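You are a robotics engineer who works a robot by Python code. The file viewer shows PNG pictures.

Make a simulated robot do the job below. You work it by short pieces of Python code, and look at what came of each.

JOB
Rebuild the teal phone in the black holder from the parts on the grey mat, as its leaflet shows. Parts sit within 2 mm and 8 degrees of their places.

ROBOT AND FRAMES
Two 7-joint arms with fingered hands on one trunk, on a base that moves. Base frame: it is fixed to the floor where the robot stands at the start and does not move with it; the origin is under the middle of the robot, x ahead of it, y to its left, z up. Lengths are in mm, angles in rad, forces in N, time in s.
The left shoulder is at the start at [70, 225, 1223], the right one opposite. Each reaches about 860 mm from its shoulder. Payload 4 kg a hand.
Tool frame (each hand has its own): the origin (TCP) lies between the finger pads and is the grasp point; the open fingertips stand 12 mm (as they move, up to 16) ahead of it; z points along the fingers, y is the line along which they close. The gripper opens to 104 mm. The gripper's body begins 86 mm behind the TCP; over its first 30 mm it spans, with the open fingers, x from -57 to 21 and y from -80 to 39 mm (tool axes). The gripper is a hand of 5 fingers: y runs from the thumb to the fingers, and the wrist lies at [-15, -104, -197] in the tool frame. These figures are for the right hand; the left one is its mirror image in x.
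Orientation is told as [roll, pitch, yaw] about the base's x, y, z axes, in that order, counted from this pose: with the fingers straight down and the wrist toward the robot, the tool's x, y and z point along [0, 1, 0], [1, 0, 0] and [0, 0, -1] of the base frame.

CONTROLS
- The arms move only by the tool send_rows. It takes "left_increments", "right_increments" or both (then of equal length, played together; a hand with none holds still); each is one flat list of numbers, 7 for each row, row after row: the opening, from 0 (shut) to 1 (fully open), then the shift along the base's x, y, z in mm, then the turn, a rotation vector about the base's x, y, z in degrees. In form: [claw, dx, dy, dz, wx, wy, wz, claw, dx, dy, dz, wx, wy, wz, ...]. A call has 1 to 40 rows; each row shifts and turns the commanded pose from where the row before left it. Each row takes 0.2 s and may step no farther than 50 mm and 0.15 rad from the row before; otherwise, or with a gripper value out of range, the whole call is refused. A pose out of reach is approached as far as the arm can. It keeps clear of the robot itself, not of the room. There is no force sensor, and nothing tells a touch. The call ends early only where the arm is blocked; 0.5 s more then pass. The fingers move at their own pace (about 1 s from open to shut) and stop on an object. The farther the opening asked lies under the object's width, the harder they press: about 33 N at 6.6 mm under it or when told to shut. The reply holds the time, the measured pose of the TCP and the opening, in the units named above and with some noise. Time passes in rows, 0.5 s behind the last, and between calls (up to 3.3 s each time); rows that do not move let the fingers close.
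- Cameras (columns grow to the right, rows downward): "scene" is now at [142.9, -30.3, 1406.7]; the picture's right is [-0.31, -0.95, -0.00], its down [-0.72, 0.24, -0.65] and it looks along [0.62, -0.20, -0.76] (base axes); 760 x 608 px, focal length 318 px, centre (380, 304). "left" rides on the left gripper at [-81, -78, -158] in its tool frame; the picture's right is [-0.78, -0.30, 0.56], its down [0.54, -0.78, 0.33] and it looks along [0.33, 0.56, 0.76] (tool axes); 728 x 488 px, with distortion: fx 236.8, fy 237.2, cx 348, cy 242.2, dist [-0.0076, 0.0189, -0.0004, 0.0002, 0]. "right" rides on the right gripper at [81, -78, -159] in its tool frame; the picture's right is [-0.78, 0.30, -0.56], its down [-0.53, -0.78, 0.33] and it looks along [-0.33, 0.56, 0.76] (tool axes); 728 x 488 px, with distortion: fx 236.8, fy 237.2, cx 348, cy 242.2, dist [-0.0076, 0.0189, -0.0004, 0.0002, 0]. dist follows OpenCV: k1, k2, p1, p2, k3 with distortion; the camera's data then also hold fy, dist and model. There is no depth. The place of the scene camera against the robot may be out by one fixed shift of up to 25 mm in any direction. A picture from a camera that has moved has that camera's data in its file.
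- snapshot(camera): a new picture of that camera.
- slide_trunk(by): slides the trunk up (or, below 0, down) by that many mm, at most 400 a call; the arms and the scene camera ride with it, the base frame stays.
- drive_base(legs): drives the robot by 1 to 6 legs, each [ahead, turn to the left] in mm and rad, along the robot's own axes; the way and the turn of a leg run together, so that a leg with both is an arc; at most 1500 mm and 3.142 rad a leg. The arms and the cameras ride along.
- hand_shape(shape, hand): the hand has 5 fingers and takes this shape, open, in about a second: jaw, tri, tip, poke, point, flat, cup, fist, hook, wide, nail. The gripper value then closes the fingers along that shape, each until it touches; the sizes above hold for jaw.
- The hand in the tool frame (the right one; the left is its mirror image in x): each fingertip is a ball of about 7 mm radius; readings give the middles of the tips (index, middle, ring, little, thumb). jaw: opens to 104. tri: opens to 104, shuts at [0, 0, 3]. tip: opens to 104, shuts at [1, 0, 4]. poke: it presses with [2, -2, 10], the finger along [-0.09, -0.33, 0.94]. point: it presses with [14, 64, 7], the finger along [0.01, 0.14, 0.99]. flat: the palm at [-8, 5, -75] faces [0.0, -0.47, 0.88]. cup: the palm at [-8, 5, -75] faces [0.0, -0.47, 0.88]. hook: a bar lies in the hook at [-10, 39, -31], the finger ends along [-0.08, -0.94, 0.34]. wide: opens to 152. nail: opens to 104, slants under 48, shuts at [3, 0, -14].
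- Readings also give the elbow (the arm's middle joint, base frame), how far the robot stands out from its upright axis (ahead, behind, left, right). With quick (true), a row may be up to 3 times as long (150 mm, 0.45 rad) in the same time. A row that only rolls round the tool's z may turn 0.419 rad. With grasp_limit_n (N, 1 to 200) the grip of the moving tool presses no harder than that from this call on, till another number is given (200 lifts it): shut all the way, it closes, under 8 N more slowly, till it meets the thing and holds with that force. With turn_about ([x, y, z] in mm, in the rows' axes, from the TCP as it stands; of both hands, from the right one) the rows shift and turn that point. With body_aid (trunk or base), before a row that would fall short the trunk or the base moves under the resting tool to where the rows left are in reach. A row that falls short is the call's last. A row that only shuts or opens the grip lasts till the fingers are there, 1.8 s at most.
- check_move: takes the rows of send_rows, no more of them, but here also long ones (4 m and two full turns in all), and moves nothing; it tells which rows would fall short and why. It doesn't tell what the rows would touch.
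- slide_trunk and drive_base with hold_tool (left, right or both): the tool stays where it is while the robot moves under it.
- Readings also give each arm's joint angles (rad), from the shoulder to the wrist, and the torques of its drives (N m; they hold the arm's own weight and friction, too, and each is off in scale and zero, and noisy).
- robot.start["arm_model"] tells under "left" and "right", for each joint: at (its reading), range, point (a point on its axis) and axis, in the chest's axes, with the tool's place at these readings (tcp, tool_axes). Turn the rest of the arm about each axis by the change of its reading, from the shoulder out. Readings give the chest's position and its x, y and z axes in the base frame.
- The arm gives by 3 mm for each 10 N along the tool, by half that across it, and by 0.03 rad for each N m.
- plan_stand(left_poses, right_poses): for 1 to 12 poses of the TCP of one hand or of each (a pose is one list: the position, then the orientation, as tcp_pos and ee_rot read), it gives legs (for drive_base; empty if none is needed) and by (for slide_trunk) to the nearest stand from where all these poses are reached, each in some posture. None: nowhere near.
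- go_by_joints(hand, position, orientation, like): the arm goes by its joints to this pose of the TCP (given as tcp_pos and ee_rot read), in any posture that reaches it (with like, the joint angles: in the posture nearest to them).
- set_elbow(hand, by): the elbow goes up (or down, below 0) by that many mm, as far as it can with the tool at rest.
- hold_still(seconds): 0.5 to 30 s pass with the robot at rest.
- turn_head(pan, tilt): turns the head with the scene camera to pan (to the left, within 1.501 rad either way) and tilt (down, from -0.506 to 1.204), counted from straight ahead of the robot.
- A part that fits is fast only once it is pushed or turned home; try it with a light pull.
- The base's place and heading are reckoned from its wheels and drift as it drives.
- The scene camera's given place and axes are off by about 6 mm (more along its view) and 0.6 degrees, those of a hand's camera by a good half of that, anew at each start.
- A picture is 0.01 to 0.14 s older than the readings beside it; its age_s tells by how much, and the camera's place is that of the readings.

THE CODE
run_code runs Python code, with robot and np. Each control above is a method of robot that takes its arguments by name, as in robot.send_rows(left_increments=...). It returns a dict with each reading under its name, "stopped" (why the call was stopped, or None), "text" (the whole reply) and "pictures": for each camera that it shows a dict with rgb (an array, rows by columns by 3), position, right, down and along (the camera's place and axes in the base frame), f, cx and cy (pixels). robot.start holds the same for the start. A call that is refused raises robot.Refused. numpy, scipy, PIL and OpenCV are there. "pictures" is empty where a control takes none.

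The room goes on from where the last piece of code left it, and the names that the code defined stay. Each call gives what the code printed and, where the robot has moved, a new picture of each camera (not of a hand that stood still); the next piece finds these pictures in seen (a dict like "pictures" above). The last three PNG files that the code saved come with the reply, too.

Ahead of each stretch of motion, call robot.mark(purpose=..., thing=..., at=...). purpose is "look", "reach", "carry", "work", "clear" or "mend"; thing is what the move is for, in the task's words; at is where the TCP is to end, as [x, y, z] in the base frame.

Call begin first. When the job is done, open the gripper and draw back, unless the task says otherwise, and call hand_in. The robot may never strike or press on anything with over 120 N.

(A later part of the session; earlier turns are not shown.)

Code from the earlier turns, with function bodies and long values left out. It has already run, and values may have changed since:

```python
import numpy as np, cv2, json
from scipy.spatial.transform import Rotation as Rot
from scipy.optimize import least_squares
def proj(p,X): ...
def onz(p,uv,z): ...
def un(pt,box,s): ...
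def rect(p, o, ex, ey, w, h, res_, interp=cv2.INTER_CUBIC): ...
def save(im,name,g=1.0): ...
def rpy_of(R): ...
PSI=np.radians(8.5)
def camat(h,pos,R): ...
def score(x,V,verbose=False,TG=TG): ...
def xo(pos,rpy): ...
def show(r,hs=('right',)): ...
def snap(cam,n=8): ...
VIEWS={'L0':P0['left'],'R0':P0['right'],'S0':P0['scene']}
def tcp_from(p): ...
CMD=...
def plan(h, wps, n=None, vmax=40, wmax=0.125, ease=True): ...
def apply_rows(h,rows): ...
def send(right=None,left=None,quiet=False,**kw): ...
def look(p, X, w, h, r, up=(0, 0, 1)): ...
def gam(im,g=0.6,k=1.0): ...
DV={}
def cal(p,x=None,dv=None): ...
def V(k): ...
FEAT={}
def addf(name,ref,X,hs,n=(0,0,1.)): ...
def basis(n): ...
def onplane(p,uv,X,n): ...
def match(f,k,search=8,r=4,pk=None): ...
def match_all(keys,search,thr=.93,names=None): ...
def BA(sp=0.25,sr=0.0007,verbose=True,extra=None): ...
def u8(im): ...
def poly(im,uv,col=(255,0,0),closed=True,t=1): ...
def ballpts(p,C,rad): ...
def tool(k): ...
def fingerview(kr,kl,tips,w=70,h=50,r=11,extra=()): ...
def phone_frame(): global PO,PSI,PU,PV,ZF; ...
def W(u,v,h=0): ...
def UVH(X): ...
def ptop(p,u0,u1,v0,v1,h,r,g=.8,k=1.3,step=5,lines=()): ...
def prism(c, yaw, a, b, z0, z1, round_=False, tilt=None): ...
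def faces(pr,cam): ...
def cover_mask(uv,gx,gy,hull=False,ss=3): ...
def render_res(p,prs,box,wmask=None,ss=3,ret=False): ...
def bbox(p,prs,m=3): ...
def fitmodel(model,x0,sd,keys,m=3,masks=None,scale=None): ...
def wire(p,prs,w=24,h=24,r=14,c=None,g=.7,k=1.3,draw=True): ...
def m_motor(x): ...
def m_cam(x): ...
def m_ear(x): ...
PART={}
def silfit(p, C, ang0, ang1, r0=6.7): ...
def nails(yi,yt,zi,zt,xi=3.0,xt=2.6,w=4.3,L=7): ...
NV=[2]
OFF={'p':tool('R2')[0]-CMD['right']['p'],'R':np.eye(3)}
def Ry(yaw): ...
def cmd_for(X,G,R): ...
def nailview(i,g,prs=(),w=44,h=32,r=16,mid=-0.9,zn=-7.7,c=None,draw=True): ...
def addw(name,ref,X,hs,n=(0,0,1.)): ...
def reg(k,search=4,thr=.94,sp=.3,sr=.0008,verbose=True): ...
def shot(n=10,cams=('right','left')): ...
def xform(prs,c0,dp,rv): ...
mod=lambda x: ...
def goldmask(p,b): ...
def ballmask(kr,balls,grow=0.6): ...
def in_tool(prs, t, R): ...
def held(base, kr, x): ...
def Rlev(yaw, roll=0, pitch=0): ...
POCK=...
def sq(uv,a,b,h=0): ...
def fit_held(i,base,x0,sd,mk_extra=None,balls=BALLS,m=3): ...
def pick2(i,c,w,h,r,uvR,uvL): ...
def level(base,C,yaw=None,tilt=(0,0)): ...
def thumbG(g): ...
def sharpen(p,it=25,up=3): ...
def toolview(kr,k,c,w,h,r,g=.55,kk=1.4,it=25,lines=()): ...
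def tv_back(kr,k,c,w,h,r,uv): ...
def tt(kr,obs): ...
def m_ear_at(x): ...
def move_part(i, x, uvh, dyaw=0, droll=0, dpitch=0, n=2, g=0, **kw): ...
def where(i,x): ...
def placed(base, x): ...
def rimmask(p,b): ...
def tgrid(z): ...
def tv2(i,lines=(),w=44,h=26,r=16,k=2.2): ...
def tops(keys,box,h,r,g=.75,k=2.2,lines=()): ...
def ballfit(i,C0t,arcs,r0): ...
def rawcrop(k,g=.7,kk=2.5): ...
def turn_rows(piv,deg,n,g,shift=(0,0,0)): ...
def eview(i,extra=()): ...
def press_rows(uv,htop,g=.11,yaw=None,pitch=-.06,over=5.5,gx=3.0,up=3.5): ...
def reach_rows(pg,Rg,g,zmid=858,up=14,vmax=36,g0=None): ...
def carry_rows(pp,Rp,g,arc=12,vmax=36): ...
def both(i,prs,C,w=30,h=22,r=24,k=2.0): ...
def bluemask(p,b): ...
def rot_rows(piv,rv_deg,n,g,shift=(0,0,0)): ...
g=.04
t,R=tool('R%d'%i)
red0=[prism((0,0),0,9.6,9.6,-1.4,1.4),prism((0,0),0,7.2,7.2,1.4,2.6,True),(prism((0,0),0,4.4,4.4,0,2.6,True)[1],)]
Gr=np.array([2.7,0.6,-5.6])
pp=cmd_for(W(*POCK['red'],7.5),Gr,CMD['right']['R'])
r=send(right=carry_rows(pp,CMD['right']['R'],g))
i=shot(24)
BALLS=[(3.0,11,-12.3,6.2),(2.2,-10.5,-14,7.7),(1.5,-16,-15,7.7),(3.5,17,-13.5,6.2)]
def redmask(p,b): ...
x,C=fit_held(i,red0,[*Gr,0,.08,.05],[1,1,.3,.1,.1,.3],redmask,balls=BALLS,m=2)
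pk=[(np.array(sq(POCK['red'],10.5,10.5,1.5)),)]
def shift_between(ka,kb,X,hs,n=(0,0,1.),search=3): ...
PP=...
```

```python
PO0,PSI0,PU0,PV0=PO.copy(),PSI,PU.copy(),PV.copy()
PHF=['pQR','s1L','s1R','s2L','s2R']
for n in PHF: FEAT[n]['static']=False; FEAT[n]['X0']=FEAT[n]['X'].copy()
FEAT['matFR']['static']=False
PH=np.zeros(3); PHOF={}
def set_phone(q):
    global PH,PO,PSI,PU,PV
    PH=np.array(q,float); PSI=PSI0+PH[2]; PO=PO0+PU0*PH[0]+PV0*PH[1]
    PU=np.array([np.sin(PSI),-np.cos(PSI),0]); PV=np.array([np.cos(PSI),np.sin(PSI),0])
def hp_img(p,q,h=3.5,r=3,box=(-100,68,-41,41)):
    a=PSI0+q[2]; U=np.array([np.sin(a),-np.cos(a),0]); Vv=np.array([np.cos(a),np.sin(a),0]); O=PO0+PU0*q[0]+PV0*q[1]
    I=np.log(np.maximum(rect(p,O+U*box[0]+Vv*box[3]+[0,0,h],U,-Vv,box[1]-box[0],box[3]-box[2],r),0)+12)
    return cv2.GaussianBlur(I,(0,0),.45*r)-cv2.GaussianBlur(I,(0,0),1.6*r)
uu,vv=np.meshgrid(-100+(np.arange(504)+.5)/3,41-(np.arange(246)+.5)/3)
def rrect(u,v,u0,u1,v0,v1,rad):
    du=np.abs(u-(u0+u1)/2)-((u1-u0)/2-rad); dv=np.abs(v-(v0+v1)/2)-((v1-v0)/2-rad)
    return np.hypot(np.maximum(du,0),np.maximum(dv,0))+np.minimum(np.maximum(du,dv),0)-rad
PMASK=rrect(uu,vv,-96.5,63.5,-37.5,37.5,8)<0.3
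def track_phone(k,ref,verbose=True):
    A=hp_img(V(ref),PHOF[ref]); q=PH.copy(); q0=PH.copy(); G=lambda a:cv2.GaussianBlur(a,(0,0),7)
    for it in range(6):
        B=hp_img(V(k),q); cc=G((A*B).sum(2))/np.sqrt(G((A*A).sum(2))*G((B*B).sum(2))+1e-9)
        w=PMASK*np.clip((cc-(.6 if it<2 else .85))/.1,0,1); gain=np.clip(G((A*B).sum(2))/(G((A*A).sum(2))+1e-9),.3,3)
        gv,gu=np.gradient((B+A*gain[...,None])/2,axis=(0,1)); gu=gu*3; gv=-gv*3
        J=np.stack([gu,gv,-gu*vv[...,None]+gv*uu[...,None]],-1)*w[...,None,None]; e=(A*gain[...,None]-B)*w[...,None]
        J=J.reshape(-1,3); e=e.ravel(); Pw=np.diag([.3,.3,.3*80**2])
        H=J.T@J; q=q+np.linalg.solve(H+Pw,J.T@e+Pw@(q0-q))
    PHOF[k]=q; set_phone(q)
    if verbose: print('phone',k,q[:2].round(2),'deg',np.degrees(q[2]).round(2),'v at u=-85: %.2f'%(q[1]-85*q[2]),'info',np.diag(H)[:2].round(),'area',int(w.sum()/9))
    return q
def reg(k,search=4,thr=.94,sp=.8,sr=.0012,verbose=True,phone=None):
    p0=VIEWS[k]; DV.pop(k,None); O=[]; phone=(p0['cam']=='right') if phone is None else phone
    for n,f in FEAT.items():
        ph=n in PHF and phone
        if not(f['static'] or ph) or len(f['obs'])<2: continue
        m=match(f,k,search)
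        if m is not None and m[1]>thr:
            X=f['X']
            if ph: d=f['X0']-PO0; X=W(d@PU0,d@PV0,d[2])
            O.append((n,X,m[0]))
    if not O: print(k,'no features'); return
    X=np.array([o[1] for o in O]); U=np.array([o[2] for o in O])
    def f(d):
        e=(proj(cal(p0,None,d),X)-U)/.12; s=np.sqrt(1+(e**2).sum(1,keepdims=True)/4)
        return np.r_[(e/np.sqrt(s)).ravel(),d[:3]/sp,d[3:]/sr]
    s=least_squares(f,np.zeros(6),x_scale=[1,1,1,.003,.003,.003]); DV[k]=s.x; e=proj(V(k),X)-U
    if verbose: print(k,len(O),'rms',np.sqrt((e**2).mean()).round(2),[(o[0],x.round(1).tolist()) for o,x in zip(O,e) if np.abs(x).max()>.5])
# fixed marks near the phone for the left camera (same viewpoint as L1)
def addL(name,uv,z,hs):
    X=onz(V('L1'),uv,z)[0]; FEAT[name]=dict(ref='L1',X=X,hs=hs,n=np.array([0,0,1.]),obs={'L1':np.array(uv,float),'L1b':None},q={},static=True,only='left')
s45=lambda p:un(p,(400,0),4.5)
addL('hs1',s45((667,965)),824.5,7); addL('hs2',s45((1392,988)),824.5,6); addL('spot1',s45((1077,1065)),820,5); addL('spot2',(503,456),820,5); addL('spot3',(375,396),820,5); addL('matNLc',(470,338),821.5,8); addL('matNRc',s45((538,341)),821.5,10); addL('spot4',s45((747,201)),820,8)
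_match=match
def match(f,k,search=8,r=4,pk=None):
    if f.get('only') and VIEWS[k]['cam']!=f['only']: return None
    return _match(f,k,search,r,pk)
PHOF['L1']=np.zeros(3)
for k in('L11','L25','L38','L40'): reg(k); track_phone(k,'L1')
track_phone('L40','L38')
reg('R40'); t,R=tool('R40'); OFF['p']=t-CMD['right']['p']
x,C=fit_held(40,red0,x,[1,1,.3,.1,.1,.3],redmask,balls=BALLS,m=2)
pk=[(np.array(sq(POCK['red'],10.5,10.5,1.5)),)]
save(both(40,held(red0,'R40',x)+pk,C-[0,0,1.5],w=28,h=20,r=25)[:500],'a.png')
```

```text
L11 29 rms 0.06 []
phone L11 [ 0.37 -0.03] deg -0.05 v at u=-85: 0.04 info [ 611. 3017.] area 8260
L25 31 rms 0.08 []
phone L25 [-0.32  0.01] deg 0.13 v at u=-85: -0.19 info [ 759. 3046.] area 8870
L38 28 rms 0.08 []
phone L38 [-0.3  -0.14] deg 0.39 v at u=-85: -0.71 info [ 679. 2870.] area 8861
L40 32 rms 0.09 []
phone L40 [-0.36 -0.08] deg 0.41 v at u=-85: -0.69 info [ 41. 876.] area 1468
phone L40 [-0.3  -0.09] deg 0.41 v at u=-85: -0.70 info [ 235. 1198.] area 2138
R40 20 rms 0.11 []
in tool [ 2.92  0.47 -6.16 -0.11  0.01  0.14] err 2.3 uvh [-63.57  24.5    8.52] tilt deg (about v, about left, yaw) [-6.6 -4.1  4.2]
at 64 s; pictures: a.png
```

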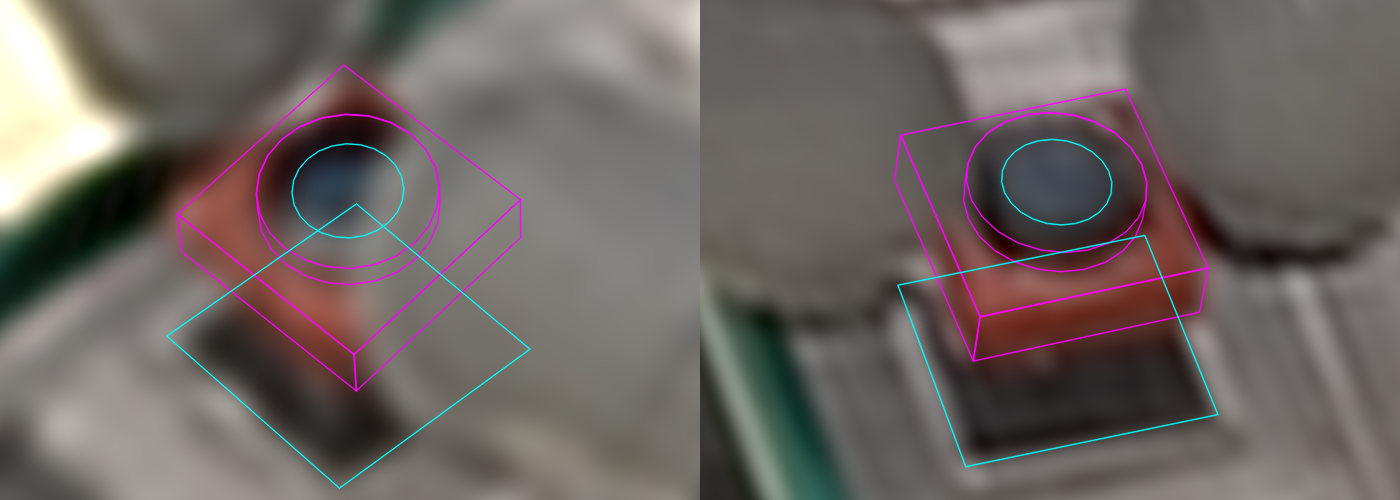

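```python
LREF=['L38']
def shot(n=10,cams=('left','right'),track=True):
    NV[0]+=1; i=NV[0]
    for c in cams:
        k=c[0].upper()+str(i); VIEWS[k]=snap(c,n); reg(k)
        if c=='left' and track: track_phone(k,LREF[0])
    if 'right' in cams:
        t,R=tool('R%d'%i); c=CMD['right']; VIEWS['R%d'%i]['cmd']=dict(c)
        OFF['p']=t-c['p']; OFF['R']=R@c['R'].T
        print('shot',i,'tool',t.round(2),rpy_of(R).round(4),'off',OFF['p'].round(2),(Rot.from_matrix(OFF['R']).as_rotvec()*1e3).round(1))
    return i
x,C=fit_held(40,red0,[2.8,.5,-5.8,0,.07,.05],[1,1,.1,.008,.008,.1],redmask,balls=BALLS,m=2)
r=move_part(40,x,(-63.85,24.3-.4,4.2),dyaw=-0.5,n=3,g=g)
i=shot(20); C=where(i,x)
pk=[(np.array(sq(POCK['red'],10.5,10.5,2.0)),)]
save(both(i,held(red0,'R%d'%i,x)+pk,C,w=28,h=18,r=25),'a.png')
```

```text
in tool [ 2.92  0.23 -5.82 -0.    0.07  0.08] err 2.4 uvh [-63.58  24.29   8.15] tilt deg (about v, about left, yaw) [-0.4 -0.8  0.7]
t 65.4 stopped None
right [472.8, -181.9, 840.8] [-0.002, -0.084, 0.103] gap 7.4 tips [[4.8, 9.7, -14.1], [-7.8, -3.7, -53.3], [-24.6, -6.3, -59.3], [-36.9, -6.9, -65.6], [2.2, -11.6, -14.6]] q [0.346, 0.81, -0.815, 2.138, 0.237, -1.227, 0.922] tq [3.89, 4.47, 6.56, 7.42, -0.4, 0.11, 0.06]
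  cmd right [ 471.24 -181.5   839.28] [-0.     -0.0873  0.1038] 0.04 pics []
L41 32 rms 0.09 []
phone L41 [-0.27 -0.08] deg 0.41 v at u=-85: -0.69 info [ 216. 1069.] area 1821
R41 19 rms 0.08 []
shot 41 tool [ 471.09 -182.35  839.3 ] [ 0.0003 -0.0858  0.1018] off [-0.15 -0.85  0.02] [ 0.2  1.5 -2. ]
part uvh [-63.72  24.31   4.25] deg [-0.3 -0.9  0.3]
at 65 s; pictures: scene, right, a.png
```

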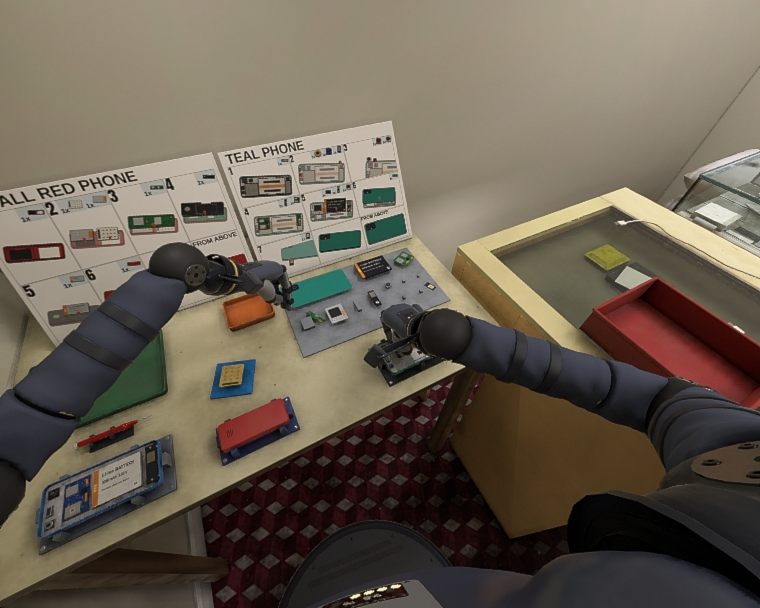

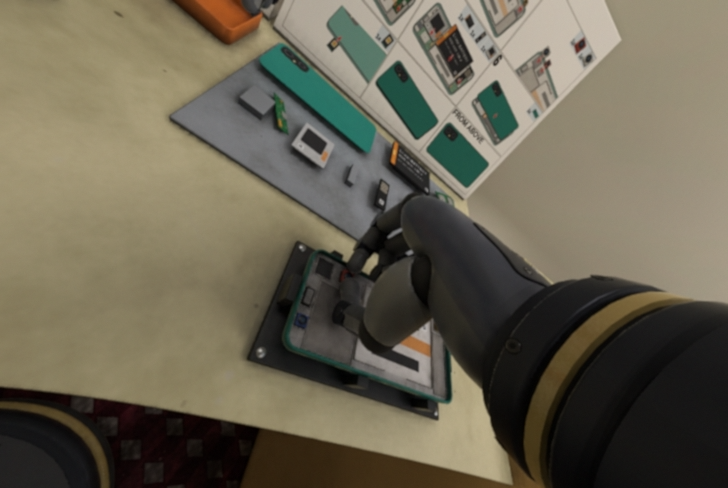

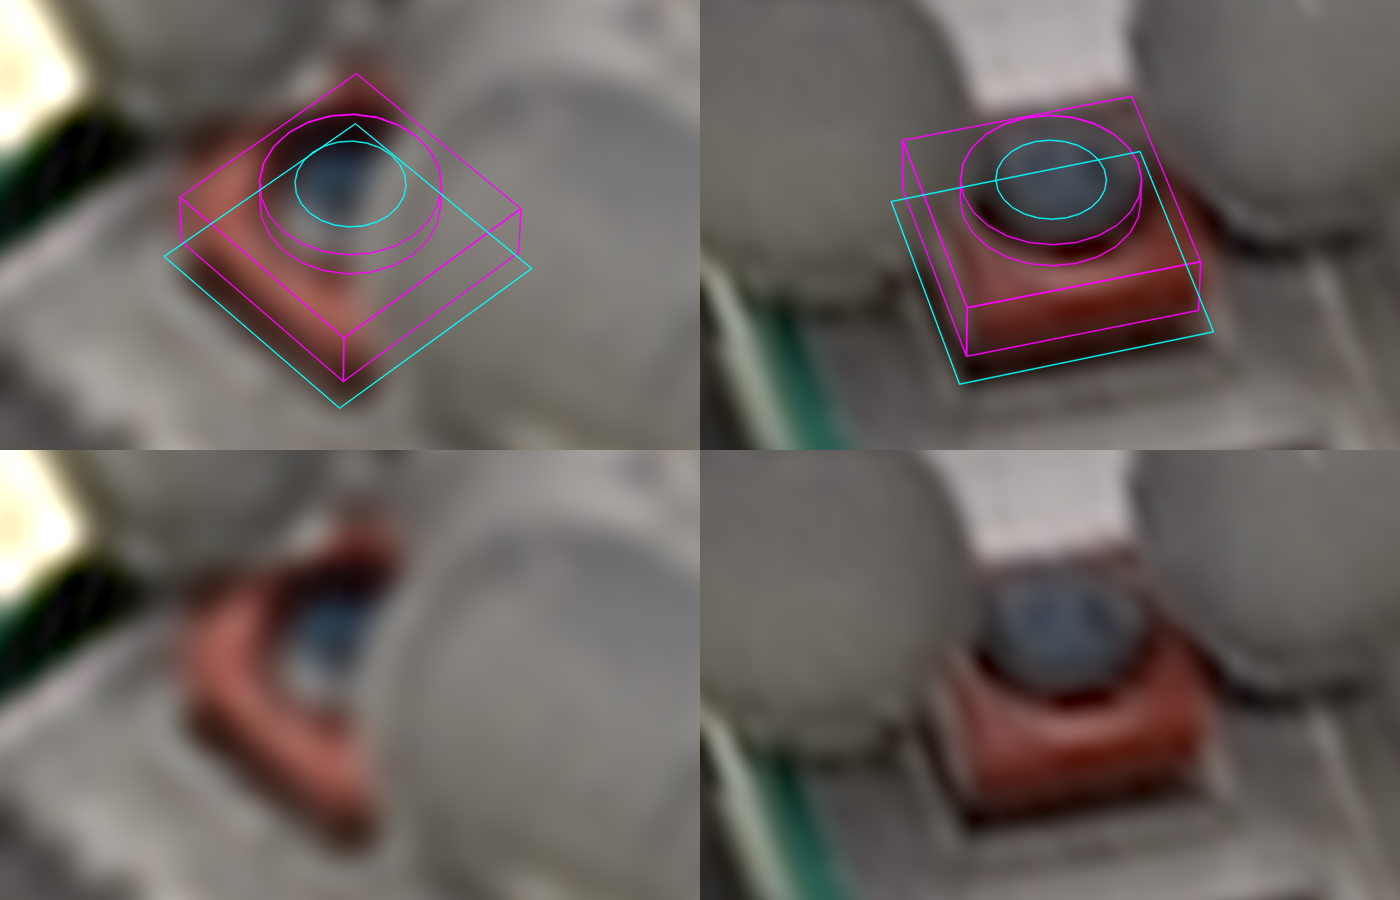

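```python
d=-0.15*PU+0.05*PV
r=send(right=[[g,d[0],d[1],-1.0,0,0,0],[g,0,0,-.8,0,0,0],[g,0,0,-.6,0,0,0]])
i=shot(16); C=where(i,x)
Ct=W(*POCK['red'],2.3)
save(both(i,level(red0,Ct),Ct,w=28,h=18,r=25),'a.png')
```

```text
t 66.2 stopped None
right [472.9, -181.9, 840.3] [-0.003, -0.086, 0.1] gap 7.7 tips [[4.8, 9.7, -14.1], [-7.8, -3.7, -53.3], [-24.6, -6.3, -59.3], [-36.9, -6.9, -65.6], [2.8, -10.5, -14.5]] q [0.344, 0.81, -0.815, 2.138, 0.232, -1.225, 0.923] tq [3.18, 4.49, 5.12, 5.92, -0.2, 0.17, -0.04]
  cmd right [ 471.26 -181.34  836.88] [-0.     -0.0873  0.1038] 0.04 pics []
L42 33 rms 0.09 [('spot1', [-0.5, -0.1])]
phone L42 [-0.28 -0.14] deg 0.41 v at u=-85: -0.75 info [ 216. 1036.] area 1831
R42 18 rms 0.07 []
shot 42 tool [ 471.07 -182.24  839.14] [-0.0005 -0.0872  0.1   ] off [-0.2  -0.9   2.26] [-0.5  0.1 -3.9]
part uvh [-63.83  24.36   4.09] deg [-0.3 -1.   0.2]
at 66 s; pictures: scene, a.png
```

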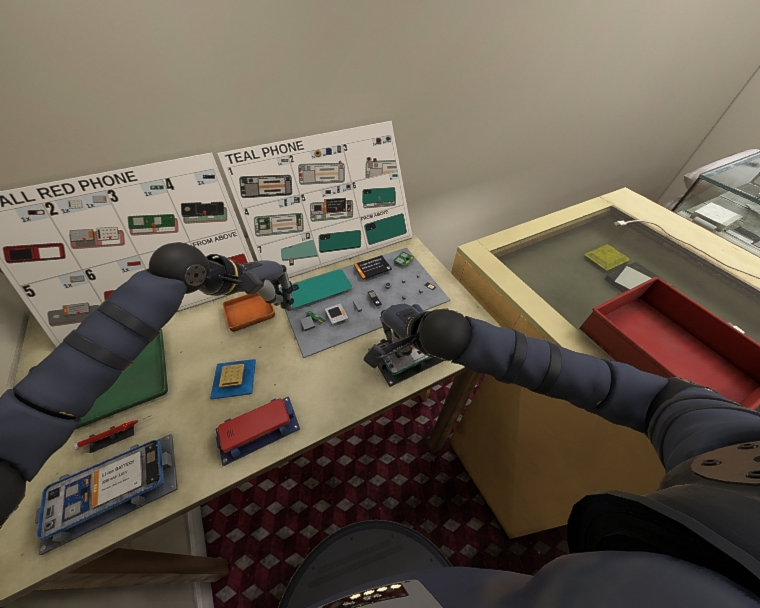

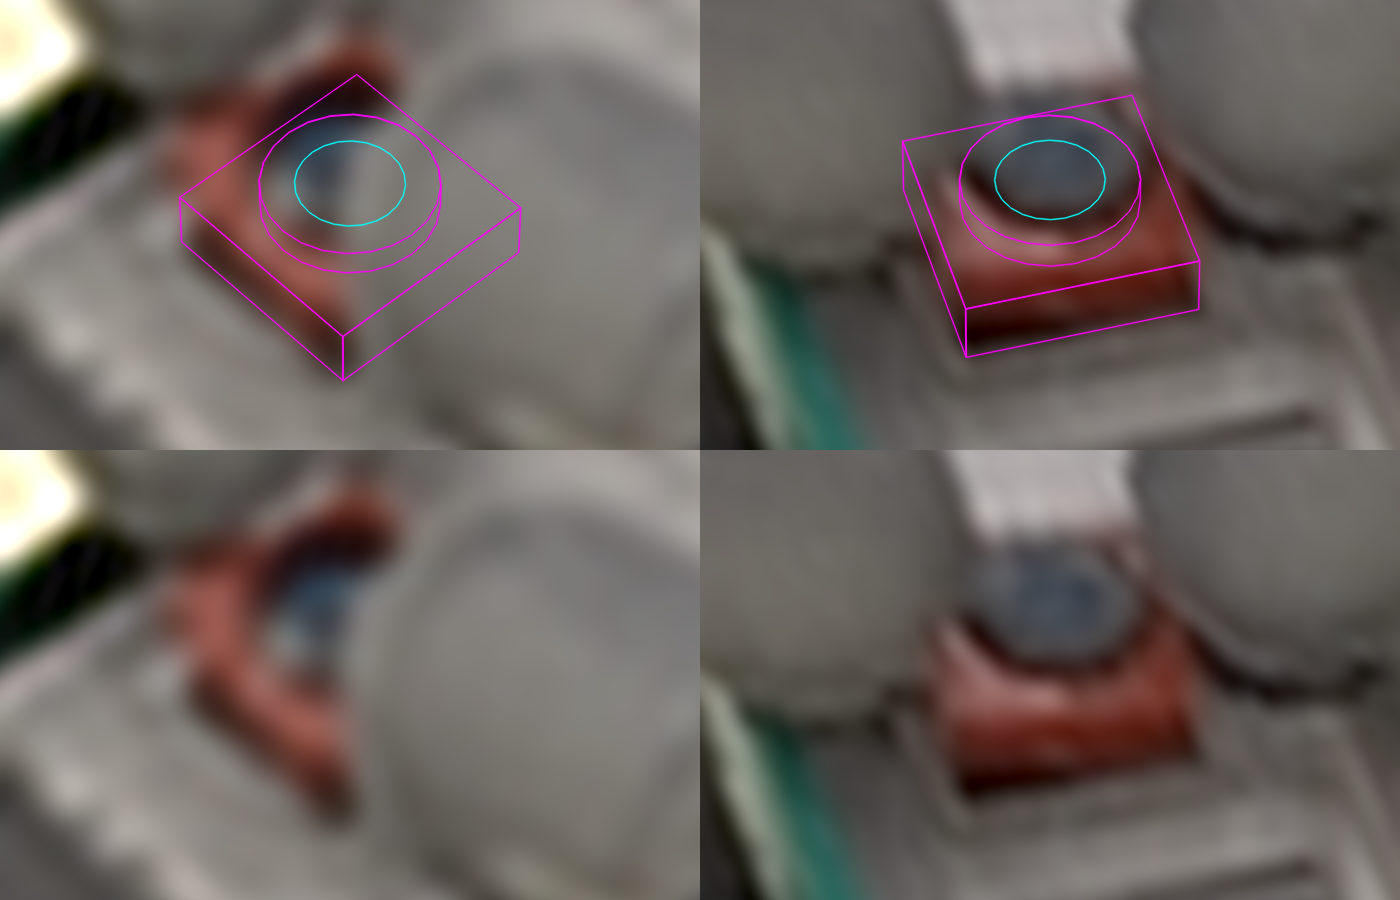

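```python
t,R=tool('R42'); piv=W(-63.85,36.3,4.4)-t
r=send(right=rot_rows(piv,PU*4,3,g,shift=[0,0,1.5]))
i=shot(16); C=where(i,x)
save(both(i,level(red0,Ct),Ct,w=28,h=18,r=25),'a.png')
```

```text
t 67.1 stopped None
right [472.2, -181.4, 839.8] [0.009, -0.156, 0.101] gap 7.8 tips [[4.8, 9.7, -14.1], [-7.8, -3.7, -53.3], [-24.6, -6.3, -59.3], [-36.9, -6.9, -65.6], [2.8, -10.5, -14.5]] q [0.291, 0.822, -0.806, 2.152, 0.141, -1.155, 0.963] tq [3.45, 4.96, 5.28, 7.48, -0.14, 0.15, 0.02]
  cmd right [ 471.71 -181.26  837.57] [ 0.0048 -0.1569  0.1032] 0.04 pics []
L43 33 rms 0.08 []
phone L43 [-0.27 -0.01] deg 0.5 v at u=-85: -0.76 info [145. 897.] area 1553
R43 18 rms 0.1 []
shot 43 tool [ 471.38 -181.89  838.17] [ 0.0114 -0.1571  0.0993] off [-0.33 -0.62  0.6 ] [ 6.4  0.5 -2.9]
part uvh [-64.05  24.29   3.12] deg [ 0.1 -5.1  0.2]
at 67 s; pictures: scene, right, a.png
```

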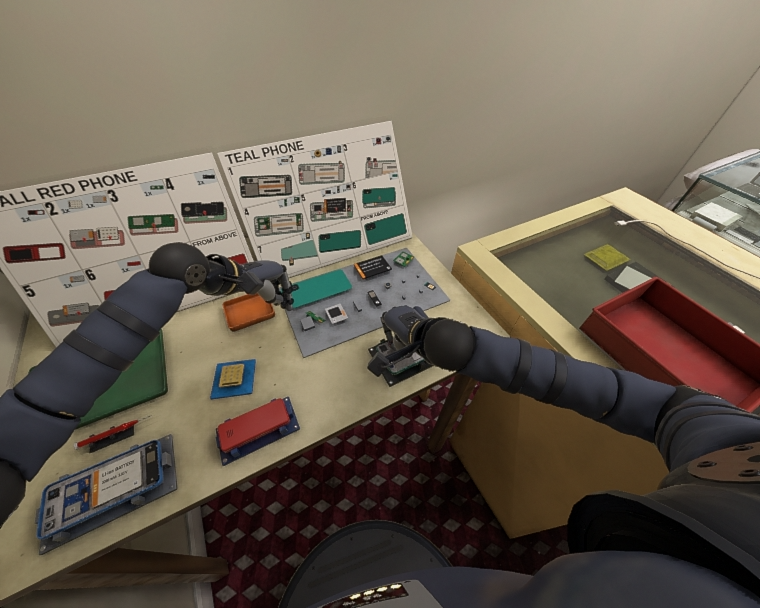

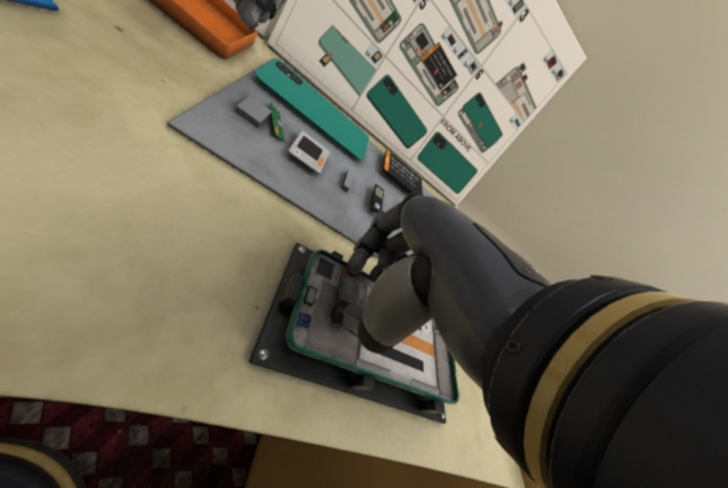

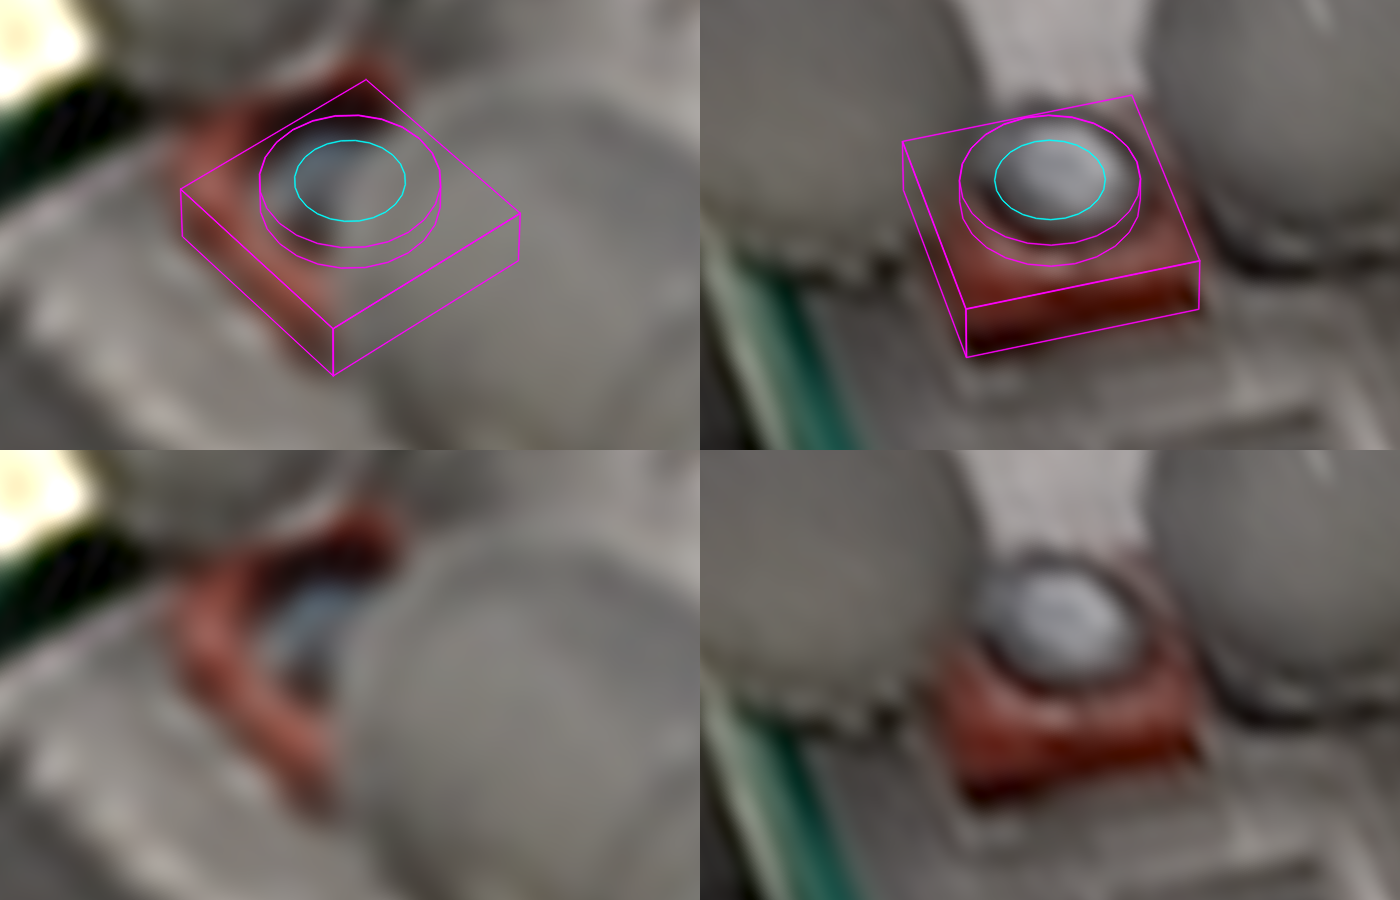

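```python
r=send(right=[[g,0,0,.4,0,0,0],[.115,0,0,0,0,0,0]])
i=shot(14)
save(both(i,level(red0,Ct),Ct,w=28,h=18,r=25),'a.png')
```

```text
t 67.9 stopped None
right [471.8, -181.2, 839.3] [0.009, -0.154, 0.101] gap 10.4 tips [[4.1, 10.7, -15.2], [-7.8, -3.7, -53.3], [-24.6, -6.3, -59.3], [-36.9, -6.9, -65.6], [3.4, -12.7, -16.2]] q [0.29, 0.822, -0.808, 2.154, 0.141, -1.155, 0.965] tq [4.44, 4.61, 6.63, 7.19, -0.52, 0.2, 0.02]
  cmd right [ 471.71 -181.26  837.97] [ 0.0048 -0.1569  0.1032] 0.115 pics []
L44 32 rms 0.09 [('spot1', [-0.5, -0.1])]
phone L44 [-0.27 -0.  ] deg 0.49 v at u=-85: -0.73 info [185. 951.] area 1813
R44 17 rms 0.07 []
shot 44 tool [ 471.06 -181.82  837.59] [ 0.0114 -0.1566  0.0992] off [-0.65 -0.56 -0.38] [ 6.5  0.9 -3. ]
at 68 s; pictures: scene, a.png
```

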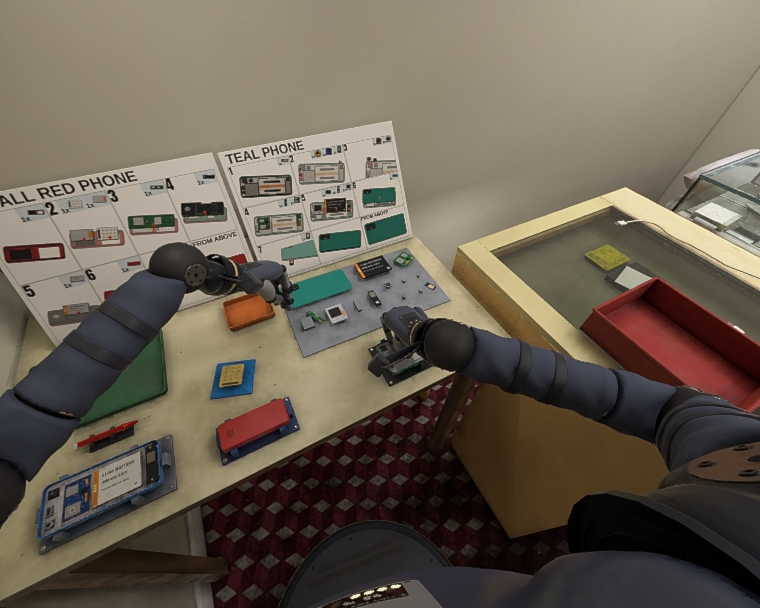

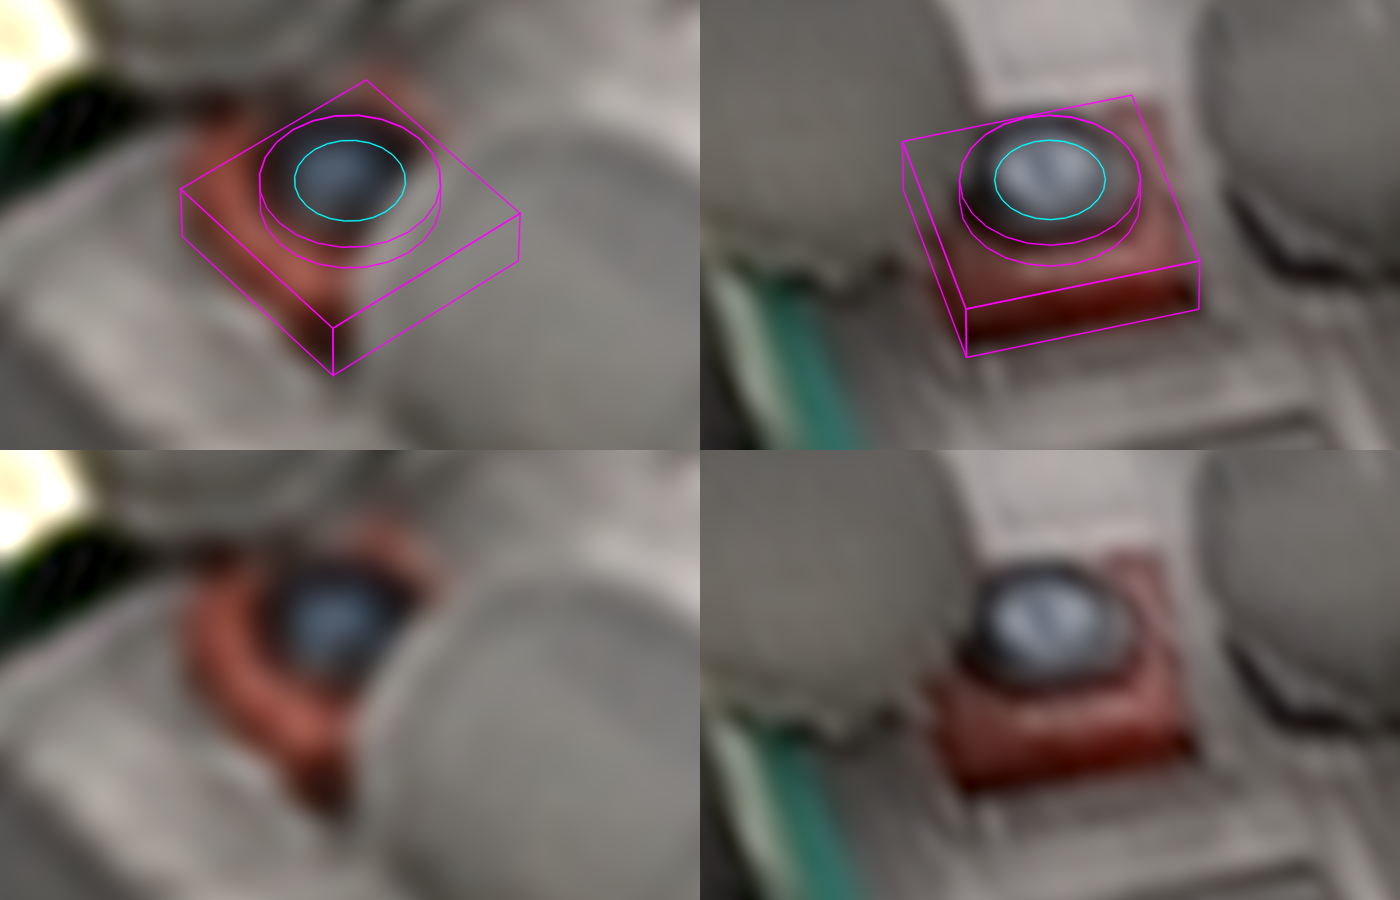

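```python
OFF['p']=np.array([-.3,-.7,-.3])
rows,pt=press_rows(POCK['red'],5.0,g=.15,yaw=PSI-.04,pitch=-.05,gx=2.8,up=3,over=5.6)
robot.mark(purpose='work',thing='press the red camera home',at=[float(v) for v in (pt-[0,0,5.6]).round()])
rows=np.vstack([[.15,0,0,1.4,0,0,0],rows]); rows[1,3]-=1.4; print(rows.round(1))
r=send(right=rows[:2])
i=shot(14)
save(both(i,level(red0,Ct),Ct,w=28,h=18,r=25),'a.png')
```

```text
[[ 0.2  0.   0.   1.4  0.   0.   0. ]
 [ 0.2  1.5  0.2  5.2 -0.1  0.5  0.1]
 [ 0.2  5.4  0.7  0.  -0.5  3.3  0.9]
 [ 0.2  5.7  0.7  0.  -0.4  2.2  0.6]
 [ 0.2  0.   0.  -2.9  0.   0.   0. ]
 [ 0.2  0.   0.  -2.9  0.   0.   0. ]
 [ 0.2  0.   0.  -2.9  0.   0.   0. ]]
t 68.8 stopped None
right [474.0, -181.0, 844.7] [0.002, -0.153, 0.11] gap 15.6 tips [[2.5, 15.7, -14.0], [-7.5, -3.7, -50.5], [-24.0, -6.4, -58.4], [-35.5, -7.8, -64.9], [3.2, -14.8, -15.9]] q [0.323, 0.831, -0.824, 2.159, 0.164, -1.169, 0.96] tq [4.54, 4.6, 6.81, 7.52, -0.48, 0.19, -0.01]
  cmd right [ 473.17 -181.07  844.52] [ 0.0043 -0.1481  0.1057] 0.15 pics []
L45 32 rms 0.07 []
phone L45 [-0.37  0.05] deg 0.45 v at u=-85: -0.63 info [ 265. 1174.] area 2206
R45 16 rms 0.11 []
shot 45 tool [ 473.66 -181.76  843.38] [ 0.0031 -0.1528  0.1085] off [ 0.5  -0.68 -1.14] [-0.7 -4.8  2.6]
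at 69 s; pictures: scene, right, a.png
```

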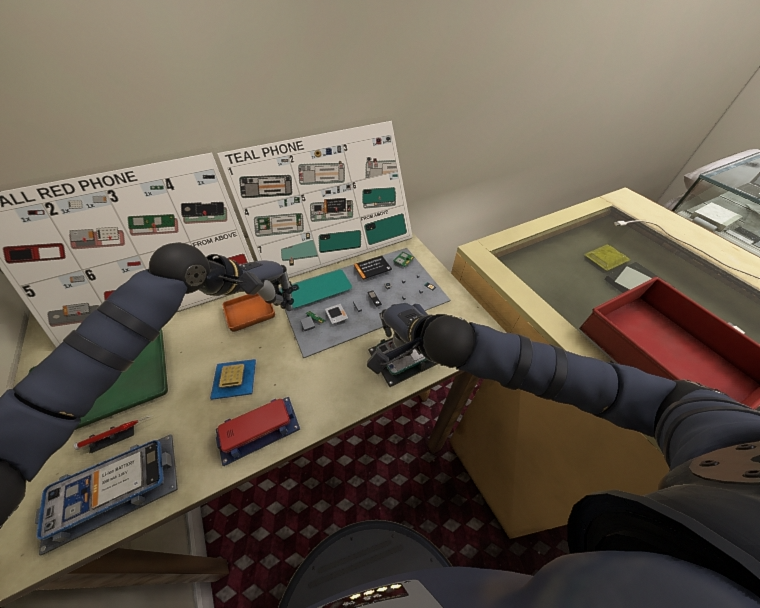

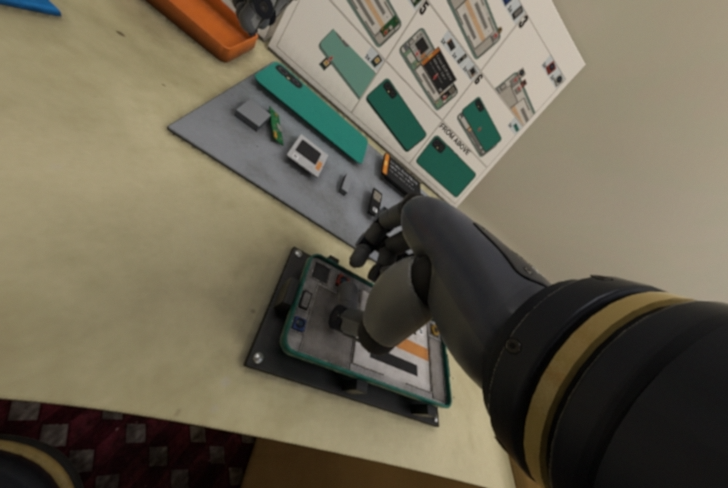

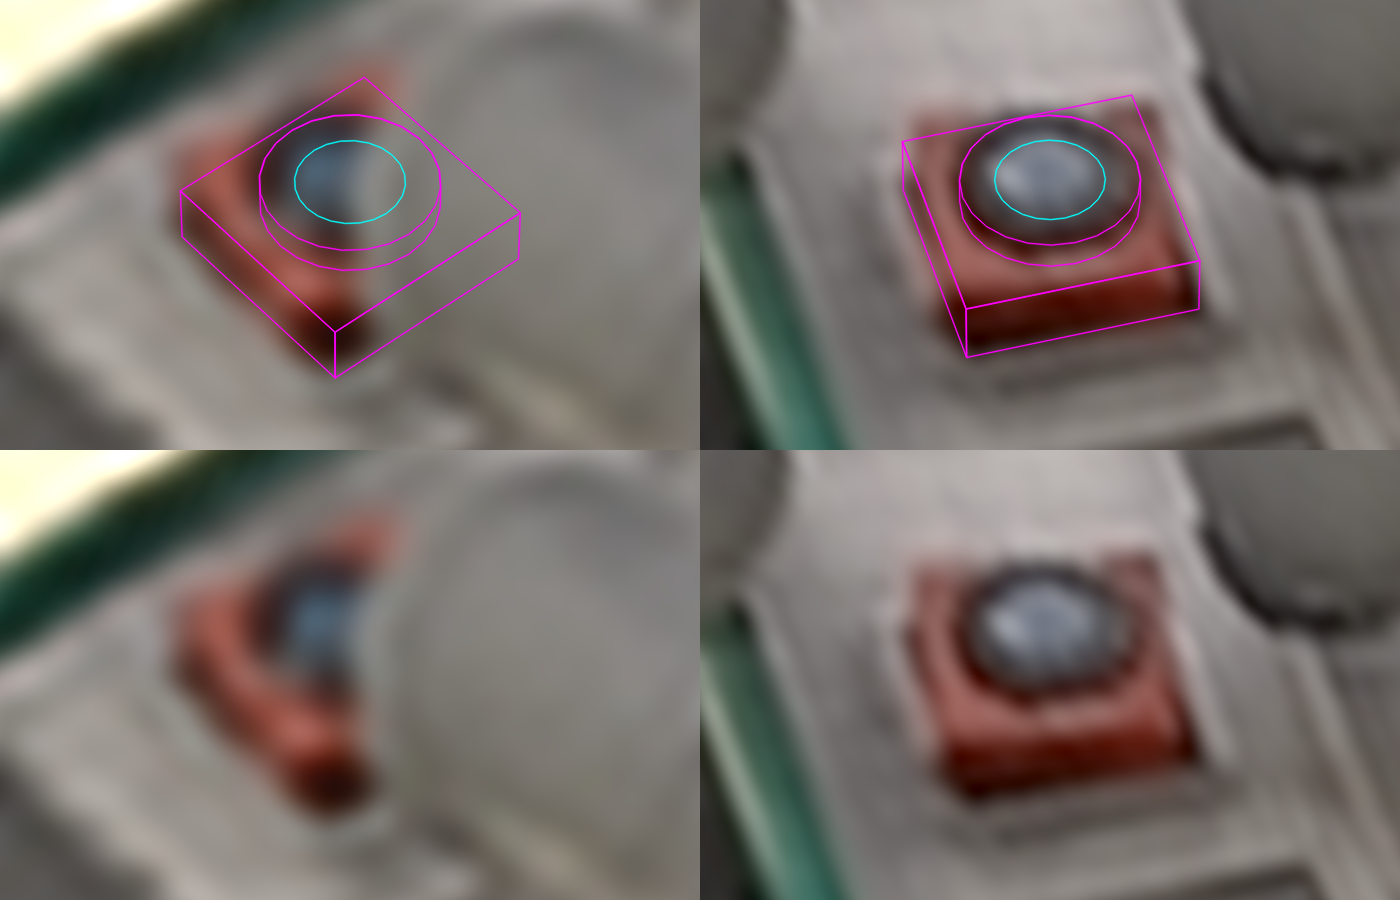

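```python
print(np.round(np.array(rows).reshape(-1,7),2))
print(CMD)
```

```text
[[ 0.15  0.    0.    1.4   0.    0.    0.  ]
 [ 0.15  1.45  0.19  5.15 -0.08  0.5   0.14]
 [ 0.15  5.38  0.7   0.   -0.55  3.34  0.94]
 [ 0.15  5.7   0.74  0.   -0.36  2.22  0.62]
 [ 0.15  0.    0.   -2.87  0.    0.    0.  ]
 [ 0.15  0.    0.   -2.87  0.    0.    0.  ]
 [ 0.15  0.    0.   -2.87  0.    0.    0.  ]]
{'right': {'p': array([ 473.16783614, -181.07439582,  844.51706983]), 'R': array([[-0.10616622,  0.98352634,  0.14630335],
       [ 0.99433932,  0.10438121,  0.01984631],
       [ 0.00424805,  0.14758218, -0.98904067]]), 'g': 0.15}, 'left': {'p': array([590.,  10., 895.]), 'R': array([[ 0.65519715,  0.75045288, -0.08681685],
       [ 0.72896441, -0.65819814, -0.18811193],
       [-0.19831183,  0.05996401, -0.97830299]]), 'g': 0.0}}
at 69 s; pictures: none, as the robot has not moved
```

```python
print([len(p) for p in red0],[ (np.ptp(p[0][:,0]).round(1),p[0][0,2].round(1),p[1][0,2].round(1)) for p in red0 if len(p)==3])
im=tops(['R45','L45'],(-100,-45,5,45),4,12,lines=[(sq(POCK['red'][:2],13,13,4),(0,255,0))])
save(im,'a.png'); print(POCK)
save(V('L45')['rgb'],'b.png')
```

```text
[3, 3, 1] [(np.float64(9.6), np.float64(-1.4), np.float64(1.4)), (np.float64(7.2), np.float64(1.4), np.float64(2.6))]
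{'motor': (50.9, 26.1), 'silver': (-82.9, 24.3), 'red': (-63.85, 24.3), 'ear': (-89.3, -2.5), 'blue': (-88.9, -19.5), 'main': (-63.2, -10.5), 'sub': (51.0, -7.3), 'bat': (0, 0)}
at 69 s; pictures: a.png, b.png
```

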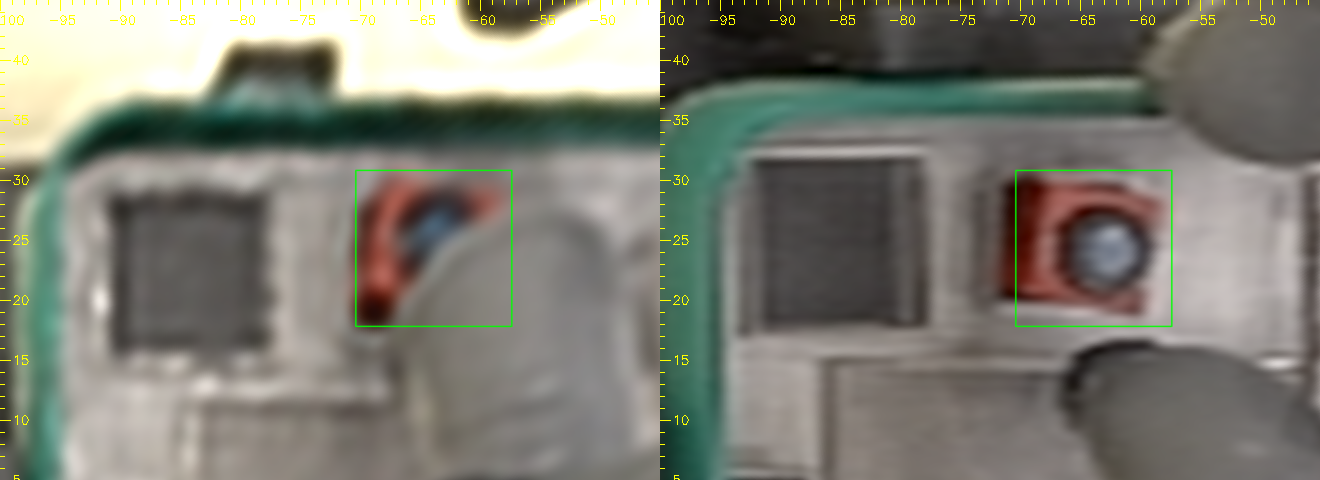

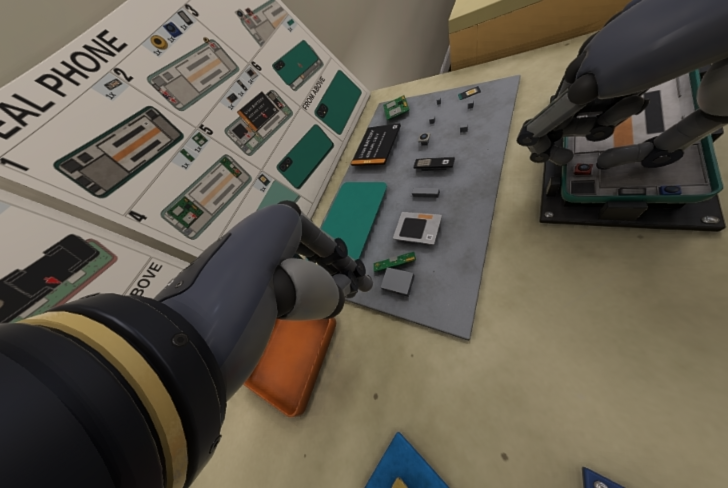

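```python
robot.mark(purpose='work',thing='press the red camera home',at=[float(v) for v in CMD['right']['p']+np.array(rows)[2:,1:4].sum(0)])
r=send(right=rows[2:]); i=shot(10)
im=tops(['R%d'%i,'L%d'%i],(-100,-45,5,45),4,12,lines=[(sq(POCK['red'][:2],9.6,9.6,3),(0,255,0))])
im0=tops(['R45','L45'],(-100,-45,5,45),4,12,lines=[(sq(POCK['red'][:2],9.6,9.6,3),(0,255,0))])
save(np.vstack([im0,im]),'a.png')
```

```text
t 70.1 stopped None
right [484.7, -180.7, 839.4] [-0.003, -0.054, 0.132] gap 16.4 tips [[2.5, 15.7, -14.0], [-7.7, -4.1, -48.0], [-25.6, -6.8, -56.3], [-36.7, -8.4, -62.3], [2.3, -15.0, -16.1]] q [0.412, 0.796, -0.834, 2.079, 0.319, -1.216, 0.866] tq [3.68, 4.07, 4.93, 4.65, -0.33, 0.18, 0.01]
  cmd right [ 484.25 -179.63  835.92] [-0.     -0.05    0.1334] 0.15 pics []
L46 31 rms 0.06 []
phone L46 [-0.35  0.17] deg 0.44 v at u=-85: -0.48 info [200. 880.] area 2034
R46 21 rms 0.1 []
shot 46 tool [ 484.05 -180.55  838.9 ] [-0.0022 -0.0524  0.1325] off [-0.19 -0.92  2.98] [-1.9 -2.7 -1. ]
at 70 s; pictures: scene, right, a.png
```

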